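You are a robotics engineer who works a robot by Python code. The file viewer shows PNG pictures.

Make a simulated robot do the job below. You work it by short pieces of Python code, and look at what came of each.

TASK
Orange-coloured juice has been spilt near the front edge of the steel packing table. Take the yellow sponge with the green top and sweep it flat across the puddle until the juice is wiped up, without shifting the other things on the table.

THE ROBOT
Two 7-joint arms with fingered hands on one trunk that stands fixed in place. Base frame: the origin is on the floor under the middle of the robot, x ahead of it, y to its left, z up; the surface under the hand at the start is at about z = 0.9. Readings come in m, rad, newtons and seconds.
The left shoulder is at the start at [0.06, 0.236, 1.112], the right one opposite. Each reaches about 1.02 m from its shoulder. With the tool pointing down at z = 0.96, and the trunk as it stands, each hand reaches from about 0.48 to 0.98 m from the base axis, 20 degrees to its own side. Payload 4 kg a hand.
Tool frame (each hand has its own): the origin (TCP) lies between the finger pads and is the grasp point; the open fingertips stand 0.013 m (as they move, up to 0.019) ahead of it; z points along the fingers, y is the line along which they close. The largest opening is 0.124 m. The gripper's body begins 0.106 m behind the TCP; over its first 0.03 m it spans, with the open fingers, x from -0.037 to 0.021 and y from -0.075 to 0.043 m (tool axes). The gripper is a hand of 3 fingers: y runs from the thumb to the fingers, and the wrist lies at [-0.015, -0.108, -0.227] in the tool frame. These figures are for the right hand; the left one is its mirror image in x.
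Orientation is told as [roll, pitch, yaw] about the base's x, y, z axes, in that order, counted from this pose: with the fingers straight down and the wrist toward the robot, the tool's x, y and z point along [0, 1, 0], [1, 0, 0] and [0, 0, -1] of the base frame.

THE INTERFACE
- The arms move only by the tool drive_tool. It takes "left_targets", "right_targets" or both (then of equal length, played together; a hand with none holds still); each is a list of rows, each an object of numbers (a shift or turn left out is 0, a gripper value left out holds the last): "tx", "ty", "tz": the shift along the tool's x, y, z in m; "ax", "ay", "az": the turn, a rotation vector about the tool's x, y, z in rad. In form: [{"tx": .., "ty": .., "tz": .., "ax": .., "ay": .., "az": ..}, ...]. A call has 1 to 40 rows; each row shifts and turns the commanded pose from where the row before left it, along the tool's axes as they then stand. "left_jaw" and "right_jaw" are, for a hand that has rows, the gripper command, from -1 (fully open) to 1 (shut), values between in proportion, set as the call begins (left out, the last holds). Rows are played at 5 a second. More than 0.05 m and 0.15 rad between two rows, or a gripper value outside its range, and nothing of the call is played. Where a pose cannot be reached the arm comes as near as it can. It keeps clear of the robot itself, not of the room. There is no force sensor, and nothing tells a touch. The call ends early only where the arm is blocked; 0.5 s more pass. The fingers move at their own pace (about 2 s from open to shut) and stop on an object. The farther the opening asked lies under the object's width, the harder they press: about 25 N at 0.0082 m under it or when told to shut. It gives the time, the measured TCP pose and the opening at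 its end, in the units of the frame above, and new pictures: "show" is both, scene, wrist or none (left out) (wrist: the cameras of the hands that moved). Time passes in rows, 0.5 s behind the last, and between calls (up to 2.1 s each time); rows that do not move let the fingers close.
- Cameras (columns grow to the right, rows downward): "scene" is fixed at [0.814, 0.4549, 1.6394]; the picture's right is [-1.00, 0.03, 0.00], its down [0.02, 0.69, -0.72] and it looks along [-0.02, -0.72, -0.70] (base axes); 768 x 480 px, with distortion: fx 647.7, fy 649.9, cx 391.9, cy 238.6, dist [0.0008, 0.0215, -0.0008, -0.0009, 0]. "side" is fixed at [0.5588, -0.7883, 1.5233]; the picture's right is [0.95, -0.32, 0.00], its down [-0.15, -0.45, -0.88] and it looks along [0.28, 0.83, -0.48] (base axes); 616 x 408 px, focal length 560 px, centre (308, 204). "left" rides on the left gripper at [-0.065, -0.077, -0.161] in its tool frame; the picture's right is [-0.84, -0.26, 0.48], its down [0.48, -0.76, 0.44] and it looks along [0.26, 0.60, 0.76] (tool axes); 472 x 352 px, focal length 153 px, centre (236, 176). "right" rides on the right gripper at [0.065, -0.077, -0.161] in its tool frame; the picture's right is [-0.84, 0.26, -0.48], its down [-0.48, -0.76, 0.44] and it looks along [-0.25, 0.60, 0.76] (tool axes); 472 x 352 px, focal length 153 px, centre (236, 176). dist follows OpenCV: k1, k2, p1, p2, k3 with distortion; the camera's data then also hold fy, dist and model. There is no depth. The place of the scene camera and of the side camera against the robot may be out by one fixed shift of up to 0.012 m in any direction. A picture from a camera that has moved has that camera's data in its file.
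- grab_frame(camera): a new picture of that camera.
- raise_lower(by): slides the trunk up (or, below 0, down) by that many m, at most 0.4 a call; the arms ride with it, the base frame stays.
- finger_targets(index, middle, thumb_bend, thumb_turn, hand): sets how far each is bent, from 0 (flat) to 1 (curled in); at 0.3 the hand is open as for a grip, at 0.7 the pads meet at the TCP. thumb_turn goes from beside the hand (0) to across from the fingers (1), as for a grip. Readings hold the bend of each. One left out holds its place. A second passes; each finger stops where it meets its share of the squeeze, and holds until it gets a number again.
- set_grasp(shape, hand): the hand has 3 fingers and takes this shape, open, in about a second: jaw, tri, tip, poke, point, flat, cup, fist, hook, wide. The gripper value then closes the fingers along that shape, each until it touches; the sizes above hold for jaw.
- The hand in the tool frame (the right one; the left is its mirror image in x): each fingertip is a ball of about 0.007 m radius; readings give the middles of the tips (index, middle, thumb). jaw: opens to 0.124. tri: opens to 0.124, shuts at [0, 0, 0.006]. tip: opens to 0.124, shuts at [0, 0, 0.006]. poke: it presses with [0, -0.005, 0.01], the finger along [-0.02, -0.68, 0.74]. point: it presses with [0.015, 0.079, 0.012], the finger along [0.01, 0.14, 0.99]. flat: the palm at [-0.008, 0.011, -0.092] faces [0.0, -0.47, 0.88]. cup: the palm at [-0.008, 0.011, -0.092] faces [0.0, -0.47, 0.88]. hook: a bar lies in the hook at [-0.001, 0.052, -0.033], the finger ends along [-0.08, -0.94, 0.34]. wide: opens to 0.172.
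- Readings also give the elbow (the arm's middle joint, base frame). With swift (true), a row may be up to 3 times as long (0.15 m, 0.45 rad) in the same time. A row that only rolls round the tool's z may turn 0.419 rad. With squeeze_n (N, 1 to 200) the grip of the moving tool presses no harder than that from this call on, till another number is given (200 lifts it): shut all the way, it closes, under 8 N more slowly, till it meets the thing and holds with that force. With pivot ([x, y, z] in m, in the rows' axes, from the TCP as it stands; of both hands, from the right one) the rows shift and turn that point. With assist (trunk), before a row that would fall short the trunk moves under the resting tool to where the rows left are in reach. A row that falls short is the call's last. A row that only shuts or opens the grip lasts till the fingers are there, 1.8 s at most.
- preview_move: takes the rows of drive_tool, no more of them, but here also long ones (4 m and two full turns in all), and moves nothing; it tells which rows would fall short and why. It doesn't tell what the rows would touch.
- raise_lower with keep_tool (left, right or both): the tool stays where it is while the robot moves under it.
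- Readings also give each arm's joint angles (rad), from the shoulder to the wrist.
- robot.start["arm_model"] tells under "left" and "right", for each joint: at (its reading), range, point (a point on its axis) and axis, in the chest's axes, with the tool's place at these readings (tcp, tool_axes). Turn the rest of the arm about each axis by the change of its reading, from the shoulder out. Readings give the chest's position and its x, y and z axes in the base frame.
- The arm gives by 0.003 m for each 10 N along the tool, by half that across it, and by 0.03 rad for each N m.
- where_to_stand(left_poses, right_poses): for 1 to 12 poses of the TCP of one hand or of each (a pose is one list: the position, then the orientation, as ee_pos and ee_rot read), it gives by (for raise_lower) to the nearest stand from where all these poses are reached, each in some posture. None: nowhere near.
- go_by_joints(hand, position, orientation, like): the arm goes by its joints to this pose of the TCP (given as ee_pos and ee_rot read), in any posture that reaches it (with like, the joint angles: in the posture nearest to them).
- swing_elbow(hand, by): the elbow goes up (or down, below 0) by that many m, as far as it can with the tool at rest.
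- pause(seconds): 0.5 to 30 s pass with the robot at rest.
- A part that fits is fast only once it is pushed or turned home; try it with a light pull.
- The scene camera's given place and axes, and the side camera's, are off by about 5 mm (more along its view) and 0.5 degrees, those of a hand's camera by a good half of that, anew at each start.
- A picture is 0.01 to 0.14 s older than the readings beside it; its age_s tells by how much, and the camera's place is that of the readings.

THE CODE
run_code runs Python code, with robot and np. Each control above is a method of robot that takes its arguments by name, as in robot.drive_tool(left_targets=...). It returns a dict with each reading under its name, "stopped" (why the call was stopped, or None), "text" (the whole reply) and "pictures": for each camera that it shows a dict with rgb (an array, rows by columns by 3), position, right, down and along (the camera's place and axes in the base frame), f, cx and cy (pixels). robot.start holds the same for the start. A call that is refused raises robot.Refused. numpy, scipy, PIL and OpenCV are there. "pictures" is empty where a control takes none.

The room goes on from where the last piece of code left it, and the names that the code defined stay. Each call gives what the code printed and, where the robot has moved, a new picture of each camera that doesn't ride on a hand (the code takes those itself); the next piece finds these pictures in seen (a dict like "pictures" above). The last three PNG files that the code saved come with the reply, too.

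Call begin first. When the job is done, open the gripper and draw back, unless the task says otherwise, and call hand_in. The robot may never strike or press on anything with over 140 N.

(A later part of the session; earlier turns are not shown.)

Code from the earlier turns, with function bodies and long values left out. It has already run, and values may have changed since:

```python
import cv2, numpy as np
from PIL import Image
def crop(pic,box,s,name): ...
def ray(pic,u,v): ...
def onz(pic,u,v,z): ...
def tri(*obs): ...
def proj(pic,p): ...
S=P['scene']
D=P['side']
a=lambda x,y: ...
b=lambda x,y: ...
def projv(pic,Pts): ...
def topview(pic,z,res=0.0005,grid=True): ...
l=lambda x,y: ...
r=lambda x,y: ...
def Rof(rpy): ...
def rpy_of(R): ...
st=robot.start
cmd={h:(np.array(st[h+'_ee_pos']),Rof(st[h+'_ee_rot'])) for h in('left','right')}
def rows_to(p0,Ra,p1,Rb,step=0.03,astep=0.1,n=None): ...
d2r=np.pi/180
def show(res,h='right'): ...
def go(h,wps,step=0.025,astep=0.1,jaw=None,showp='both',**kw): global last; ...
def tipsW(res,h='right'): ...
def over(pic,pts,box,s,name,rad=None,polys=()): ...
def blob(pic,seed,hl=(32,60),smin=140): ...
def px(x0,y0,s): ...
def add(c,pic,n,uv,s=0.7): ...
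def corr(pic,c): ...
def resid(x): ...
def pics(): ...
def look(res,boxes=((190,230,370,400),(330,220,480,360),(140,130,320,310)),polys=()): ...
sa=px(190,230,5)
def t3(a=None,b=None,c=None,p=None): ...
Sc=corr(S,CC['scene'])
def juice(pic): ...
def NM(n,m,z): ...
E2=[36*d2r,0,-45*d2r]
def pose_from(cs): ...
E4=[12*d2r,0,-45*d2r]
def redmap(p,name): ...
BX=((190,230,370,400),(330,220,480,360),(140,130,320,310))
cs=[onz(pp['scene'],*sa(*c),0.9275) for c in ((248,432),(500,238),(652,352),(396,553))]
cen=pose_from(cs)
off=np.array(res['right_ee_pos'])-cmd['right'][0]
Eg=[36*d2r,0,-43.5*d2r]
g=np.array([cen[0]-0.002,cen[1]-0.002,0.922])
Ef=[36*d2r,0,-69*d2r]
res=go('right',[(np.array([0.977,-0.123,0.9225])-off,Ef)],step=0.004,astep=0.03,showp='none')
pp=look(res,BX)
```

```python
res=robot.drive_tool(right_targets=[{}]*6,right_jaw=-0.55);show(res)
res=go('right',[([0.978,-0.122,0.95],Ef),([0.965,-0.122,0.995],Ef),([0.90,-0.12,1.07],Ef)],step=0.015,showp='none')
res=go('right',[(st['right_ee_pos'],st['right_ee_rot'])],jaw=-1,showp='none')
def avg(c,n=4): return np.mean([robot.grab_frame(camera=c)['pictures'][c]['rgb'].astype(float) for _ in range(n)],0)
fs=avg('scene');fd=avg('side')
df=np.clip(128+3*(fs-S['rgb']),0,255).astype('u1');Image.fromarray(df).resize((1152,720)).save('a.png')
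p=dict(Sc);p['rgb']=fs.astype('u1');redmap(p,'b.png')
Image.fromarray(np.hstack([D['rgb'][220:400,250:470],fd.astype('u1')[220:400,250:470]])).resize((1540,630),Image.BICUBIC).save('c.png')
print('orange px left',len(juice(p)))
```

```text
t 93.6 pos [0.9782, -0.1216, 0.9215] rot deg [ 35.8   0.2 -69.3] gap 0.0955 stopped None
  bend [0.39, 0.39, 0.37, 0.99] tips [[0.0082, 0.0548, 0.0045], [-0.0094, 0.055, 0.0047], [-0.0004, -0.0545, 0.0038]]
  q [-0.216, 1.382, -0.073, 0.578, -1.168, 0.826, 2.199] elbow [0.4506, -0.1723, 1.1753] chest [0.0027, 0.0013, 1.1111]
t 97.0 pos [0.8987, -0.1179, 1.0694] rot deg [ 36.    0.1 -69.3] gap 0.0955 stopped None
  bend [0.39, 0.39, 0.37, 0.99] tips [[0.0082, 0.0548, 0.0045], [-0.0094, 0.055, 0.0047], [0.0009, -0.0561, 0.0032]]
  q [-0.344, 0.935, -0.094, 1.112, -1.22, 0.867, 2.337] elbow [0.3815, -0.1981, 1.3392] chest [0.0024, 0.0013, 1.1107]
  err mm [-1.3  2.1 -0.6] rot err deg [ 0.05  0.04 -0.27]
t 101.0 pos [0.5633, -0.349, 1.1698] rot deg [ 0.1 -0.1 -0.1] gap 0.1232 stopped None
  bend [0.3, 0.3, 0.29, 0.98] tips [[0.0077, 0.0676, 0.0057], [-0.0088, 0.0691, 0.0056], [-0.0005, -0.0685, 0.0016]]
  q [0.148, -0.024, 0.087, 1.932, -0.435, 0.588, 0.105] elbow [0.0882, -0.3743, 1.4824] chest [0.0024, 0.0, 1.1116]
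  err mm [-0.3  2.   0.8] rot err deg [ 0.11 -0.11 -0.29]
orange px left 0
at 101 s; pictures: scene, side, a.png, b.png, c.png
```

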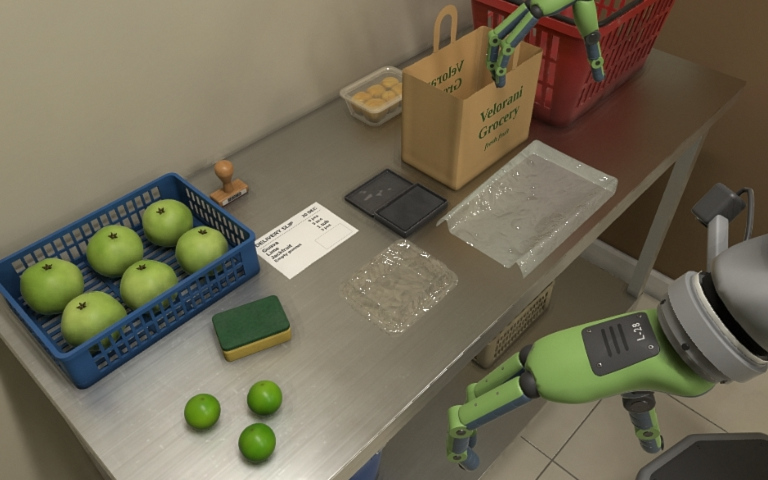

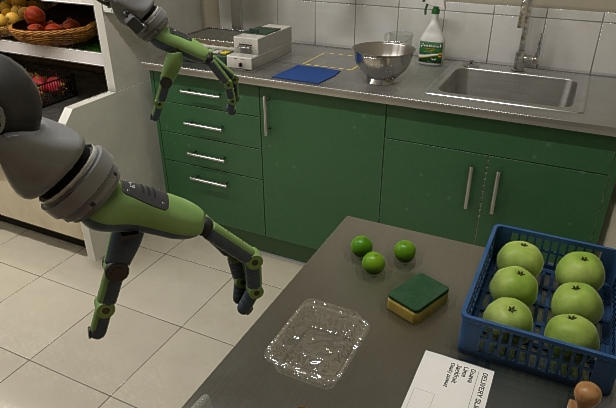

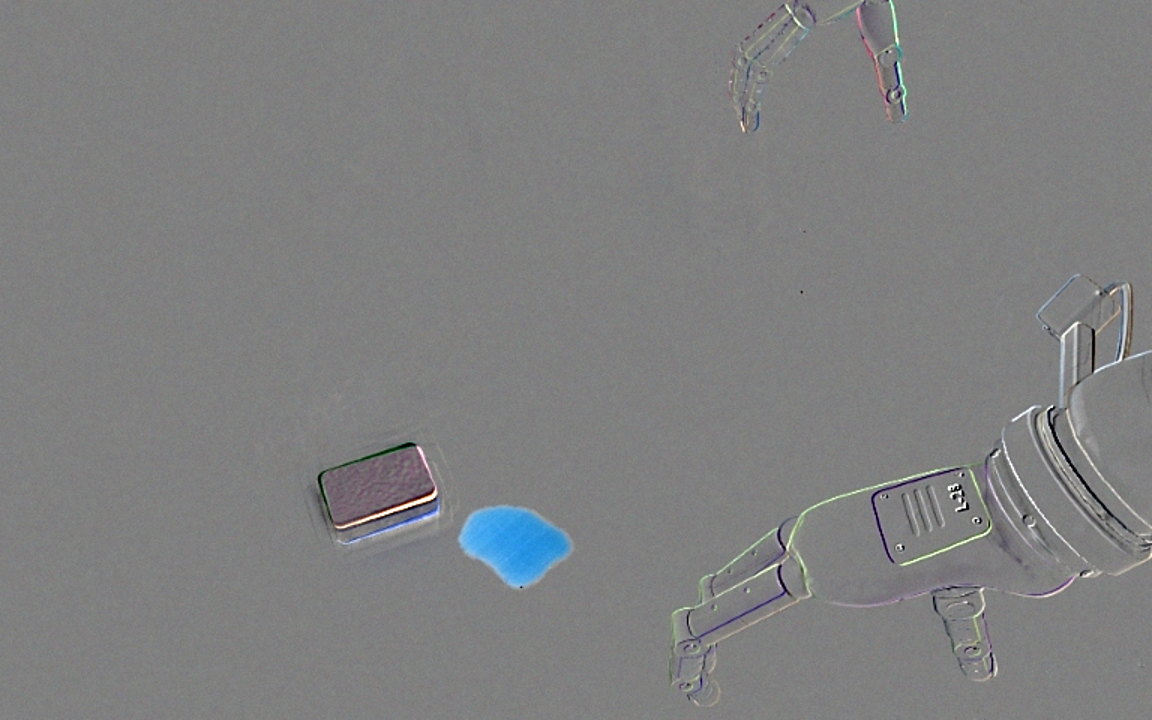

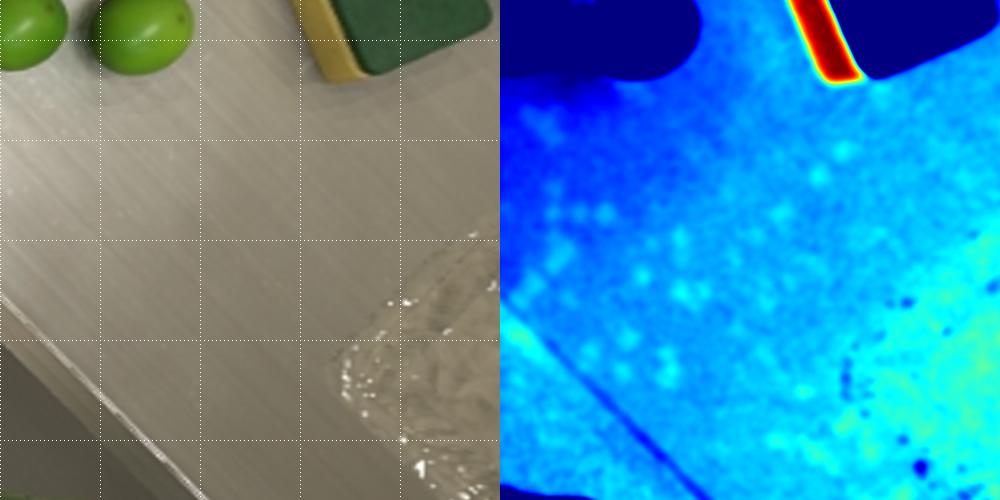

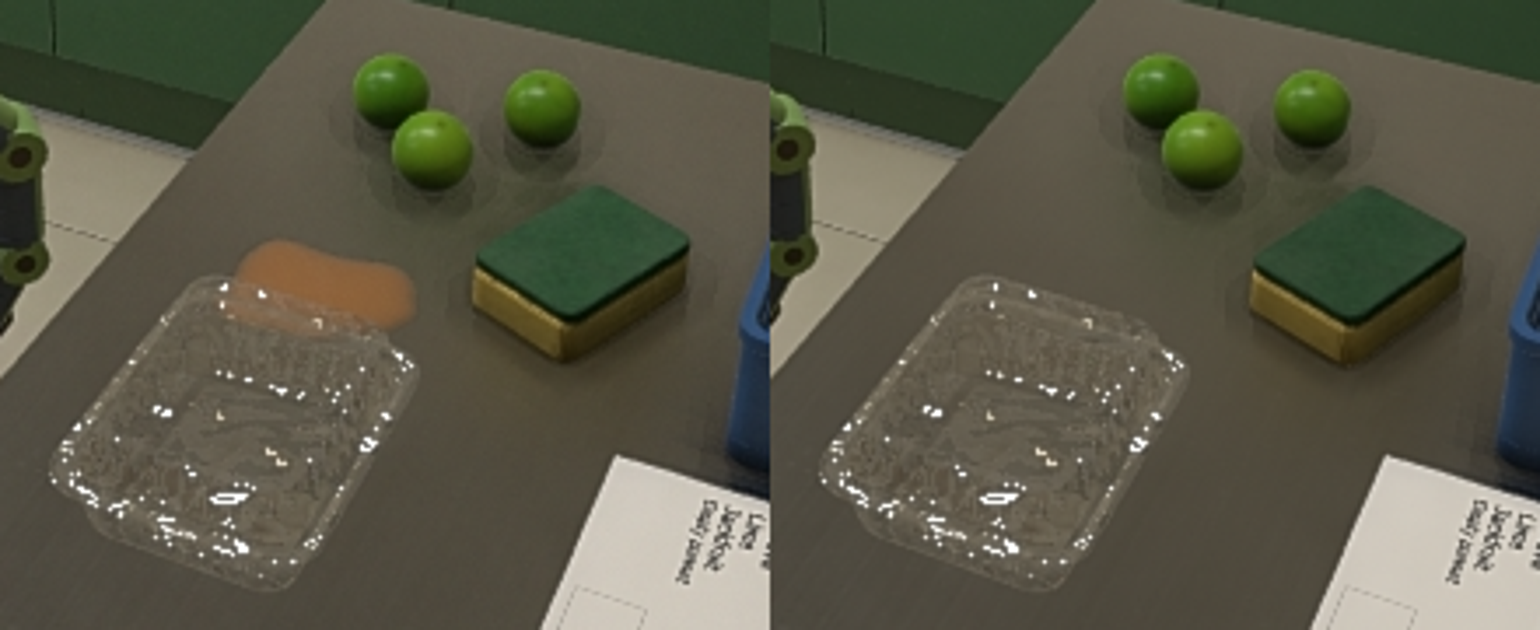

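Request:
hand_in()

```text
Handed in.
```

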